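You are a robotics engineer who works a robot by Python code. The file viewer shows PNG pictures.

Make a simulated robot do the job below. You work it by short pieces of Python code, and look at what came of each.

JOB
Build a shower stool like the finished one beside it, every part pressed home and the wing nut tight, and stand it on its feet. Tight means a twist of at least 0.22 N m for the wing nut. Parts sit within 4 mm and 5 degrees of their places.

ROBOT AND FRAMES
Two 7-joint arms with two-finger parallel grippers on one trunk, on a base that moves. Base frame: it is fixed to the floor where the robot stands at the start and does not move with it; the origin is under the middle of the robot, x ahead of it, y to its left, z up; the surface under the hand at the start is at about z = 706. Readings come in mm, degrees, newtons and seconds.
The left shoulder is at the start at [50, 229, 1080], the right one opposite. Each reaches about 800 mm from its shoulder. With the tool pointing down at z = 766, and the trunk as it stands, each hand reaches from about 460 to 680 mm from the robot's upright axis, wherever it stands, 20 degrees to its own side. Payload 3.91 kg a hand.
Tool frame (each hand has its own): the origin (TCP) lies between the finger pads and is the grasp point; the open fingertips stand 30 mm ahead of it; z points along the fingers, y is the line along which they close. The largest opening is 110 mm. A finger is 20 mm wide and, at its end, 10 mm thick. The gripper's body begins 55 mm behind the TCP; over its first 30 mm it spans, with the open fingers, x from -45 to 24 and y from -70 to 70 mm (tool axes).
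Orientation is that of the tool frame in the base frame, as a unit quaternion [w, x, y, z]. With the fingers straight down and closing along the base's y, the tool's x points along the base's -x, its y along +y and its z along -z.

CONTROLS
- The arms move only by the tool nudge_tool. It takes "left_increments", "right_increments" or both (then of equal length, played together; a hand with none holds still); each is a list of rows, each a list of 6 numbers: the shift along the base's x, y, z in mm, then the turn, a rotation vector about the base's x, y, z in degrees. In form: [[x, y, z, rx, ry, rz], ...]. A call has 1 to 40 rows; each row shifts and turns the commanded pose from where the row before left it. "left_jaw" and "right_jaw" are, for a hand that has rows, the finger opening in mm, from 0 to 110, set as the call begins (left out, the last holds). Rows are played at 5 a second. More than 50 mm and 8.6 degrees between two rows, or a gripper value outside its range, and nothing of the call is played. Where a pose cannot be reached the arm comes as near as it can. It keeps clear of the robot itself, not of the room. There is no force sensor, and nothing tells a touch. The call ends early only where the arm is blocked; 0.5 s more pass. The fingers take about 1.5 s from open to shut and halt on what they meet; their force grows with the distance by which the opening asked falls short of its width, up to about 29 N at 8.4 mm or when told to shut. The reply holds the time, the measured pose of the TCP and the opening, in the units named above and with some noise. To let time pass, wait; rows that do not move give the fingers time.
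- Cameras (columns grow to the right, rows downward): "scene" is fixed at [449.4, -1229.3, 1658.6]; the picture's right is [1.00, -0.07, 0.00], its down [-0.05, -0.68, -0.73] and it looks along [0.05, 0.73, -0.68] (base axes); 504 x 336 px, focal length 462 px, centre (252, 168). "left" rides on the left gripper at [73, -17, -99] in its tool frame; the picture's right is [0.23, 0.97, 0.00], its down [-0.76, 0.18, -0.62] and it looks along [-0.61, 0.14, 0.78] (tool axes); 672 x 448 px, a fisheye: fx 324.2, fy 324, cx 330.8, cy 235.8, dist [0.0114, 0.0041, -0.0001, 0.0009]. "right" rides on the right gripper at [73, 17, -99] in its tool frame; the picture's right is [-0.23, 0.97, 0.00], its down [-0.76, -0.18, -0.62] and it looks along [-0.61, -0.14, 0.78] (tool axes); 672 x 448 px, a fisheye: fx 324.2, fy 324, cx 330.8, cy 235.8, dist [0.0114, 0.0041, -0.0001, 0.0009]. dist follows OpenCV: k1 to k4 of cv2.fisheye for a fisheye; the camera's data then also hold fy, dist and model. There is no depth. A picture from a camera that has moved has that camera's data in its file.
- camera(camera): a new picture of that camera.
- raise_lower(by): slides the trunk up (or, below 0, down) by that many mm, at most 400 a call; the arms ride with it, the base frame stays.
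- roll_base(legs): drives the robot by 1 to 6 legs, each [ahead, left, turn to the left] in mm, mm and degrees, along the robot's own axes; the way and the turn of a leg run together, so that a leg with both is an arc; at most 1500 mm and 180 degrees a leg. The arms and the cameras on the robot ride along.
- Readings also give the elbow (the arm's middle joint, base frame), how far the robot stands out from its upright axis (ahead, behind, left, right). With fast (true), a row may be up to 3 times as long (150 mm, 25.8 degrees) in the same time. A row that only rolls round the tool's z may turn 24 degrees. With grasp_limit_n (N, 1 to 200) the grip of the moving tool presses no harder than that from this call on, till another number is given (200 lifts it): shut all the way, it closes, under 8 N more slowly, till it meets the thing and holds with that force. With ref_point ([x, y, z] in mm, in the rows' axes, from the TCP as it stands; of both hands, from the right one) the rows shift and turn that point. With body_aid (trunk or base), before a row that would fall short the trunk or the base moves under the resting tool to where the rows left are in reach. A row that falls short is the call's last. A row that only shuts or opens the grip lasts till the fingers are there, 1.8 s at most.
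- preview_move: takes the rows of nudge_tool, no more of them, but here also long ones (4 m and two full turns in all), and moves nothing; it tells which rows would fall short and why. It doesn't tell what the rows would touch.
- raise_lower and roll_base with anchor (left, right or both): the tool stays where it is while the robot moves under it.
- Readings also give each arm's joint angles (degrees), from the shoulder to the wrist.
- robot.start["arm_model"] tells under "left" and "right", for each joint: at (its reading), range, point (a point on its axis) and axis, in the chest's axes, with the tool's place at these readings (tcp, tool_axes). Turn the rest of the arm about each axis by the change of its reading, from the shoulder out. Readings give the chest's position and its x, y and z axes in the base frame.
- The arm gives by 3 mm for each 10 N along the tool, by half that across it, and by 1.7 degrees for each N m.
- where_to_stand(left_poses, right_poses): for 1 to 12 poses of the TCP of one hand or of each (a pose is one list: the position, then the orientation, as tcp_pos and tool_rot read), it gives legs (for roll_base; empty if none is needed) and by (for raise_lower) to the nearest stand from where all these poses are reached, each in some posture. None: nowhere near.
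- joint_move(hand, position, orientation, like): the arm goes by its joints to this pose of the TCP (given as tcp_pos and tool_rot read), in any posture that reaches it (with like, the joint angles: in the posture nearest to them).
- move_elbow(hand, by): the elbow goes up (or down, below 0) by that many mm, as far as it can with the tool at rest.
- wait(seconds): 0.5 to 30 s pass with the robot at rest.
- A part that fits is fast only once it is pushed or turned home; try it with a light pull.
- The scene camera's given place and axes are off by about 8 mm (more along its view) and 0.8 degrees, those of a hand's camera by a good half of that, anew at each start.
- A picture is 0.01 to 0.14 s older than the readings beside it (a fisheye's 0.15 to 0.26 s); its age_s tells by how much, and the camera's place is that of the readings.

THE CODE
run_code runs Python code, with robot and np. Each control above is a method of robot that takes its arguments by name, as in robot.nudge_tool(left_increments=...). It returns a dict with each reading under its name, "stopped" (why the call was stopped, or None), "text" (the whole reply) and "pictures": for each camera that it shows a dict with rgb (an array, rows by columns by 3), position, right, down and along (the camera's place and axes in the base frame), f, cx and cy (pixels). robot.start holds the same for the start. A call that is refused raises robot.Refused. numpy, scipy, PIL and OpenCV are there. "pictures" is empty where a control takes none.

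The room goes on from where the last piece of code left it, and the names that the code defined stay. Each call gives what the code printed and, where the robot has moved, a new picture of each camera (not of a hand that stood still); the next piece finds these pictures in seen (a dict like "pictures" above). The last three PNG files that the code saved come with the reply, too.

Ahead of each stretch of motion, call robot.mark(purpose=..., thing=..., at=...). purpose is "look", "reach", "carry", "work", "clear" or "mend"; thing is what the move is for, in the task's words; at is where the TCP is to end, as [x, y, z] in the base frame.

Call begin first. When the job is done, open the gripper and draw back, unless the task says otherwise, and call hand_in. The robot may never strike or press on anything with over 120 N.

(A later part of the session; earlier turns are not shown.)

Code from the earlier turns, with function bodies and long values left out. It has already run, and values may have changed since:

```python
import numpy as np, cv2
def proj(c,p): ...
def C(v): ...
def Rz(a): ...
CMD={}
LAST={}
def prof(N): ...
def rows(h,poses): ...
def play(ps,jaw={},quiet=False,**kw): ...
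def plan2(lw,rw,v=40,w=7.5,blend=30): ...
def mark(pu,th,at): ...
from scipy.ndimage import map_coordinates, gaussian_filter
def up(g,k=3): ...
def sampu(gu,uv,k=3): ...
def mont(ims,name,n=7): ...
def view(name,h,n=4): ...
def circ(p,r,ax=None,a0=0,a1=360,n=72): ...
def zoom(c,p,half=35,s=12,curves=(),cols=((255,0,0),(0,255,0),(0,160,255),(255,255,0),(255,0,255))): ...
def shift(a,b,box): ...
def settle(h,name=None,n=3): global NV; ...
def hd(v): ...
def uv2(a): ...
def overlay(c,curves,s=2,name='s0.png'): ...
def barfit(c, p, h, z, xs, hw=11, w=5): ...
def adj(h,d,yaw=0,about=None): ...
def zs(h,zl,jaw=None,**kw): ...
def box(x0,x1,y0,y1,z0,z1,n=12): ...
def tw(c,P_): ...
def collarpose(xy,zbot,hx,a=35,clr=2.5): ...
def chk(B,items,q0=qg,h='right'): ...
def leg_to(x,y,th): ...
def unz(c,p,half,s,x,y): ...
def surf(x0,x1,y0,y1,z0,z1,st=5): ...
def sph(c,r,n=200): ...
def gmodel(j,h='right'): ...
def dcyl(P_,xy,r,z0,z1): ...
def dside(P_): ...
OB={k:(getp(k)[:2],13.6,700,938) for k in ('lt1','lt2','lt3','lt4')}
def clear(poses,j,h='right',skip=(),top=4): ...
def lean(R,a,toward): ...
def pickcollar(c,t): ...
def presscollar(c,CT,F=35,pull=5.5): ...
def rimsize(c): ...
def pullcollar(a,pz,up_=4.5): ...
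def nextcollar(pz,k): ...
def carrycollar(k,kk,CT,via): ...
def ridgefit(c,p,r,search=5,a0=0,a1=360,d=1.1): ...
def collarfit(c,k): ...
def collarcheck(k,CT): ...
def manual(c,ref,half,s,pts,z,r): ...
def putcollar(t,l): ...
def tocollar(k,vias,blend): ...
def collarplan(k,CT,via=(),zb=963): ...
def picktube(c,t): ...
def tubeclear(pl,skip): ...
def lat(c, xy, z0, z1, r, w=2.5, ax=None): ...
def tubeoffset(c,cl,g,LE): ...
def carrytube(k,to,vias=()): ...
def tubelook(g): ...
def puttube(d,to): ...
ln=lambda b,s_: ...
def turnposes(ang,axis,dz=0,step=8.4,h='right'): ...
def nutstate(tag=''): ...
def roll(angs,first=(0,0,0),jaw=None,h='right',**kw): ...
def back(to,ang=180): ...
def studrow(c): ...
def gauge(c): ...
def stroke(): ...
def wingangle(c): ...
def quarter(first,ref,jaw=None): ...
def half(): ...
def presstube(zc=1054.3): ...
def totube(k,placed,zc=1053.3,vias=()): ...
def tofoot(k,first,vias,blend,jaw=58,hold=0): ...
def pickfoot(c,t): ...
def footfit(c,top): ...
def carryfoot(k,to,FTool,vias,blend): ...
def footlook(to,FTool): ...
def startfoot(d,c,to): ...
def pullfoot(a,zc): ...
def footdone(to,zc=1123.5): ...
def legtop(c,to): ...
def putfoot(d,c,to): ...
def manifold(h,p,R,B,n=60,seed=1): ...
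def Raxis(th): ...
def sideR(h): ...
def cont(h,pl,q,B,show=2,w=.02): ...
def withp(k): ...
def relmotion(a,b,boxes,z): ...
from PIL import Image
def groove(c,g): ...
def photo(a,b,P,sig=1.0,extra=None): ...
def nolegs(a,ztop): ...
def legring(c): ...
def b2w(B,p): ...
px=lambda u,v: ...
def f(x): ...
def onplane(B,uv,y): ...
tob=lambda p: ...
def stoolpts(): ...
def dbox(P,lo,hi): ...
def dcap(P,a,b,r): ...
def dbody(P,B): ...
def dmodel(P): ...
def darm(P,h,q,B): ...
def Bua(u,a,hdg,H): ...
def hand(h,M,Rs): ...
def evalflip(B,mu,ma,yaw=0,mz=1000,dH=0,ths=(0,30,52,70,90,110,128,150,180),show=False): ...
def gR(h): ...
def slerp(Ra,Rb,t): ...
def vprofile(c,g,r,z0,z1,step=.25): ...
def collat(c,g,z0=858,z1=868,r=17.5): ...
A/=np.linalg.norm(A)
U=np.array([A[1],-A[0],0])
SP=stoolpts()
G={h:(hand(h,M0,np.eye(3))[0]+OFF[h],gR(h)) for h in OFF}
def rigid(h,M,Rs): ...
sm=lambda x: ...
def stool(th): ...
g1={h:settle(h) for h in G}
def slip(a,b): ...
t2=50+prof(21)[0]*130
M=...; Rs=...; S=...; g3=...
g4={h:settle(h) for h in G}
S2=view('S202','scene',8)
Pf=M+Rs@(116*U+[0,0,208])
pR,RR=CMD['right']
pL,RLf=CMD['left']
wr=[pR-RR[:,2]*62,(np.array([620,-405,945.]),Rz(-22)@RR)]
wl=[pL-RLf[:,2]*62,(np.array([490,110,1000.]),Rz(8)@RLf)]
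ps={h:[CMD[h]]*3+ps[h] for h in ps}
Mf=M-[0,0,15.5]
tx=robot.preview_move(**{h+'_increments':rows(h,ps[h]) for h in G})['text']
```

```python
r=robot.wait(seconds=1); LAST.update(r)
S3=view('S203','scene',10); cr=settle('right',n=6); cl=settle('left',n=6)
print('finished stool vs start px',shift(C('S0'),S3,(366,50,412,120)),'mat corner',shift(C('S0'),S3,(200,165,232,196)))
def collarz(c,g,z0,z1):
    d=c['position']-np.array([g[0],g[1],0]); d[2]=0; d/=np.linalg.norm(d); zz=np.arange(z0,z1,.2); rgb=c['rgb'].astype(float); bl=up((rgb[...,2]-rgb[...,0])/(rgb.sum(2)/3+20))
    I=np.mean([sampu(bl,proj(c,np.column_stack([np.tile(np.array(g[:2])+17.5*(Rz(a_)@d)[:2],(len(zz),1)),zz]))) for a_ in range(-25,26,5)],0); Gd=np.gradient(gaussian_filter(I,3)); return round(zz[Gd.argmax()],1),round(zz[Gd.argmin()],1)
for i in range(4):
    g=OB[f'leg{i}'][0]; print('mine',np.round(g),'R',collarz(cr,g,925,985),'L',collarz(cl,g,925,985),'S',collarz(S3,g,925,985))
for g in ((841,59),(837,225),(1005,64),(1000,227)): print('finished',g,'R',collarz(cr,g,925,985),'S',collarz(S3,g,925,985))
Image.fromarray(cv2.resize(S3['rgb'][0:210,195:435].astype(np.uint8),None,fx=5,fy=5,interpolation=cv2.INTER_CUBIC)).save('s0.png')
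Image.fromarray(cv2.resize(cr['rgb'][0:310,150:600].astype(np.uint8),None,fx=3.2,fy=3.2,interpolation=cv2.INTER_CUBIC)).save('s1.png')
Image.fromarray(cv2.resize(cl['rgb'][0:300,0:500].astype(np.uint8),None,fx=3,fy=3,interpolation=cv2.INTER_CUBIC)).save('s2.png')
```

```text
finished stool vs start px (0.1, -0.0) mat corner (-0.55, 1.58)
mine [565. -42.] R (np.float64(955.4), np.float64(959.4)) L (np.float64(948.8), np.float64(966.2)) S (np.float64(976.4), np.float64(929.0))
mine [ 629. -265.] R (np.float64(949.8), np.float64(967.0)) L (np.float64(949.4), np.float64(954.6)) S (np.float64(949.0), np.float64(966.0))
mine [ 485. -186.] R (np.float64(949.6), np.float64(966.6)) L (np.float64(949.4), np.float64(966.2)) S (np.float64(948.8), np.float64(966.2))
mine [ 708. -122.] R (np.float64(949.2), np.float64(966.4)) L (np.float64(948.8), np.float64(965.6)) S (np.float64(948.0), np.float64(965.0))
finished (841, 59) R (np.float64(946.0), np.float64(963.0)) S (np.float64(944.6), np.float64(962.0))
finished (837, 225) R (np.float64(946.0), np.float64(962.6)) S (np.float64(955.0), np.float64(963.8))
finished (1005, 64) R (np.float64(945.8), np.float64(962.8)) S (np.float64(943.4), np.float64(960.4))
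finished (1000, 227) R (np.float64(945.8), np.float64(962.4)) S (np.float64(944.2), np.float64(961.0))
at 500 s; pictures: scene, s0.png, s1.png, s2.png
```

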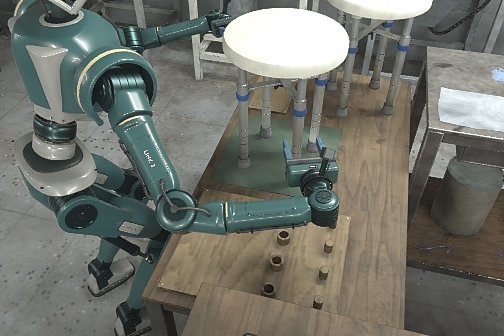

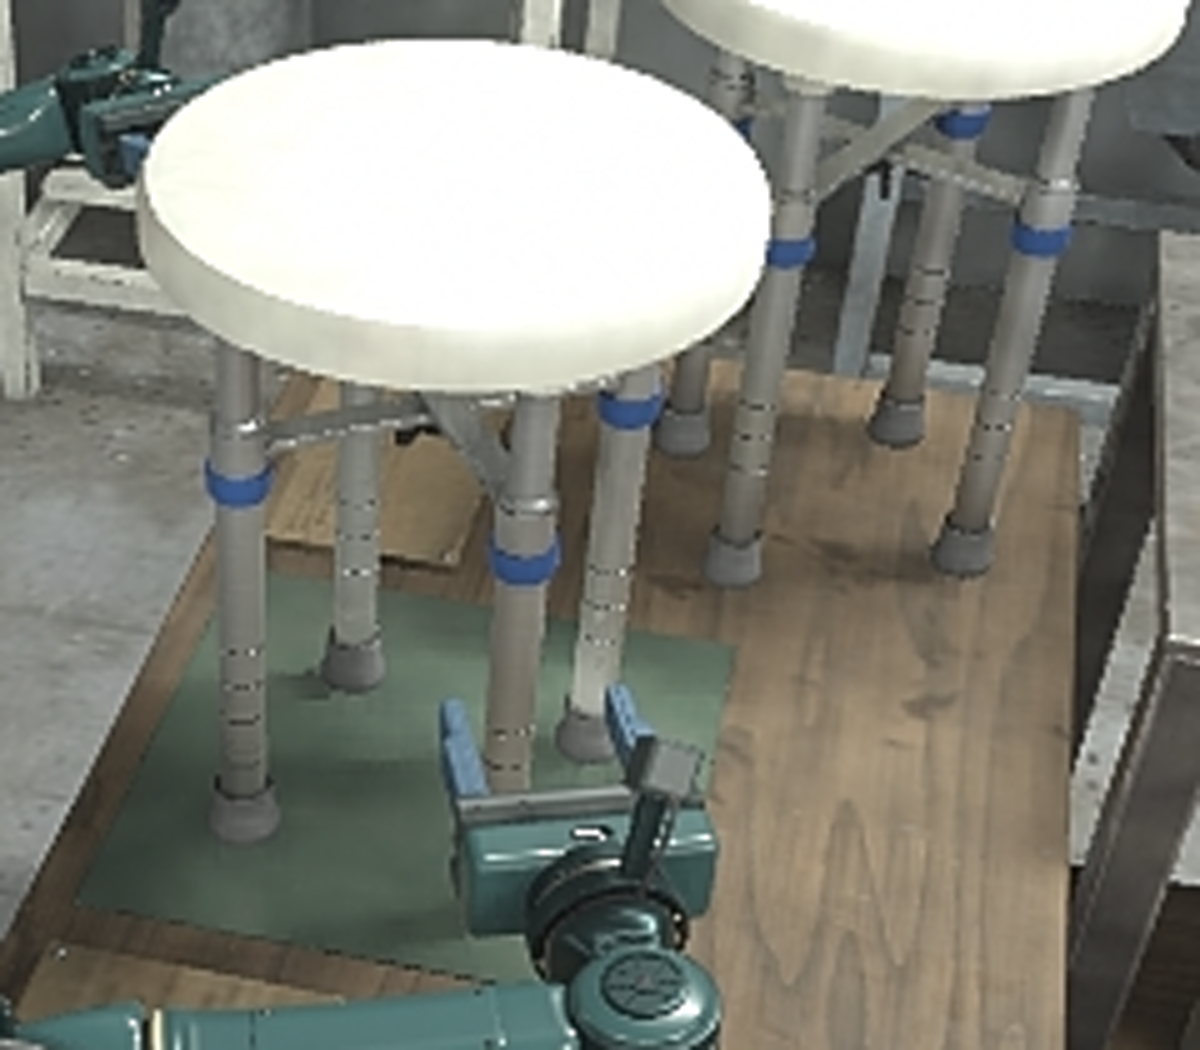

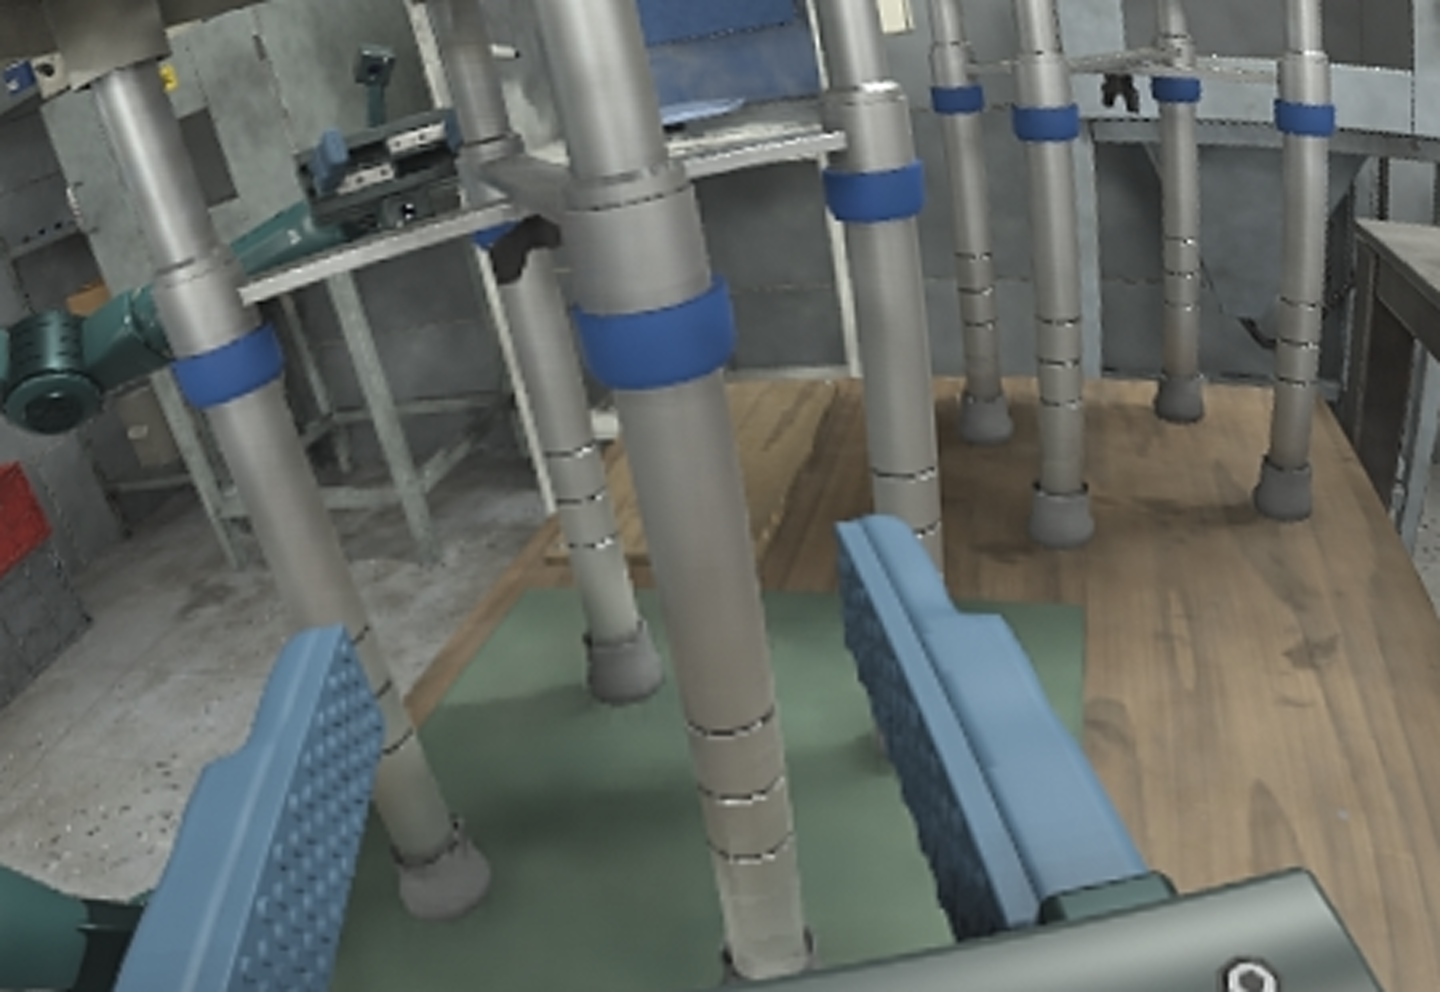

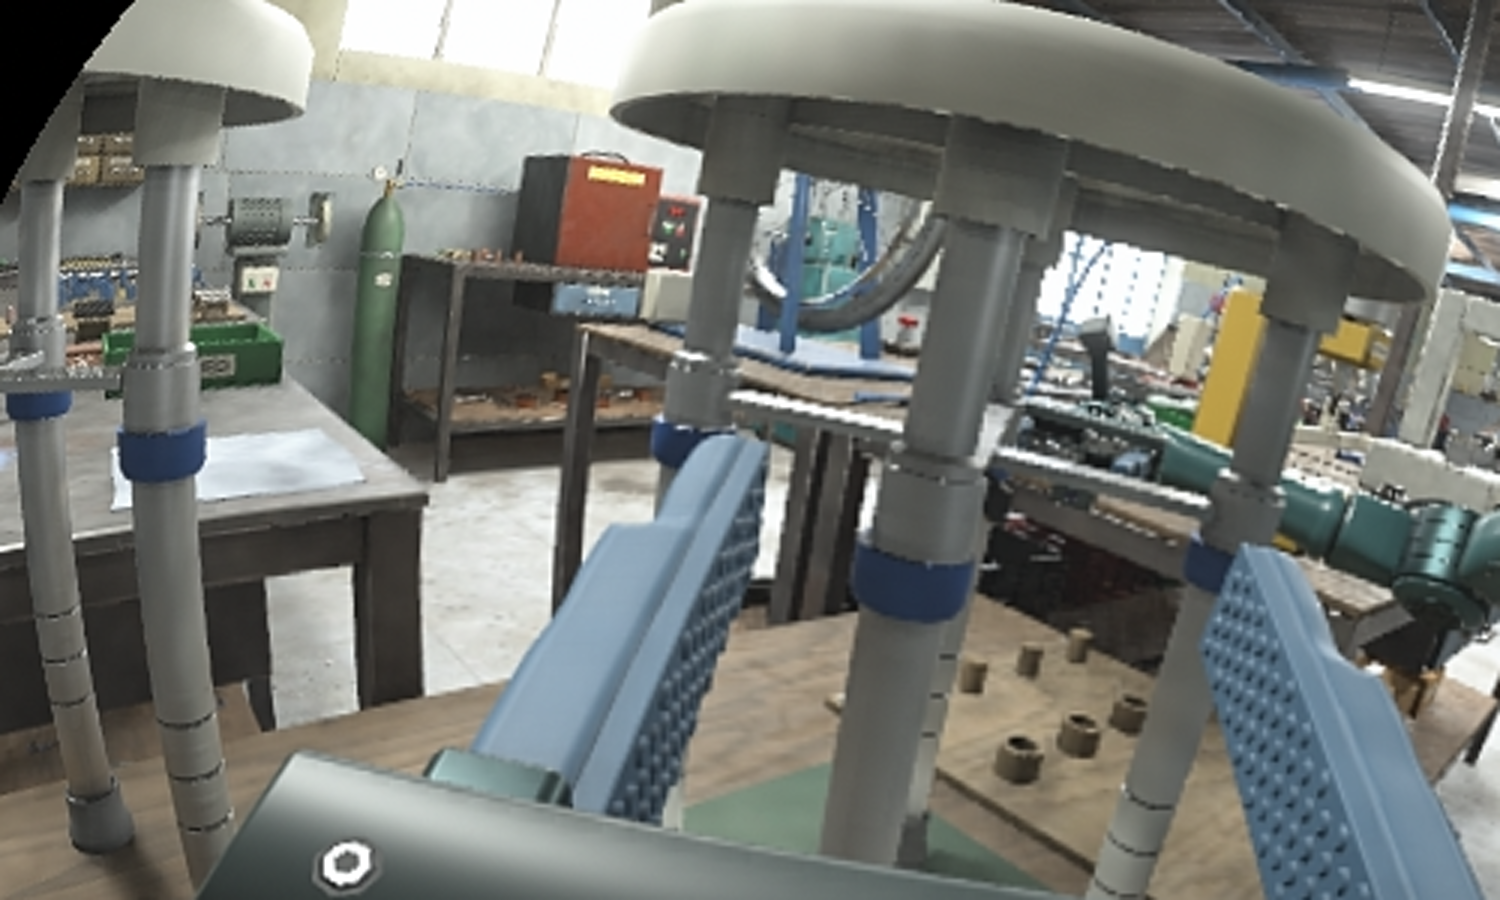

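Request:
hand_in()

```text
Handed in.
```

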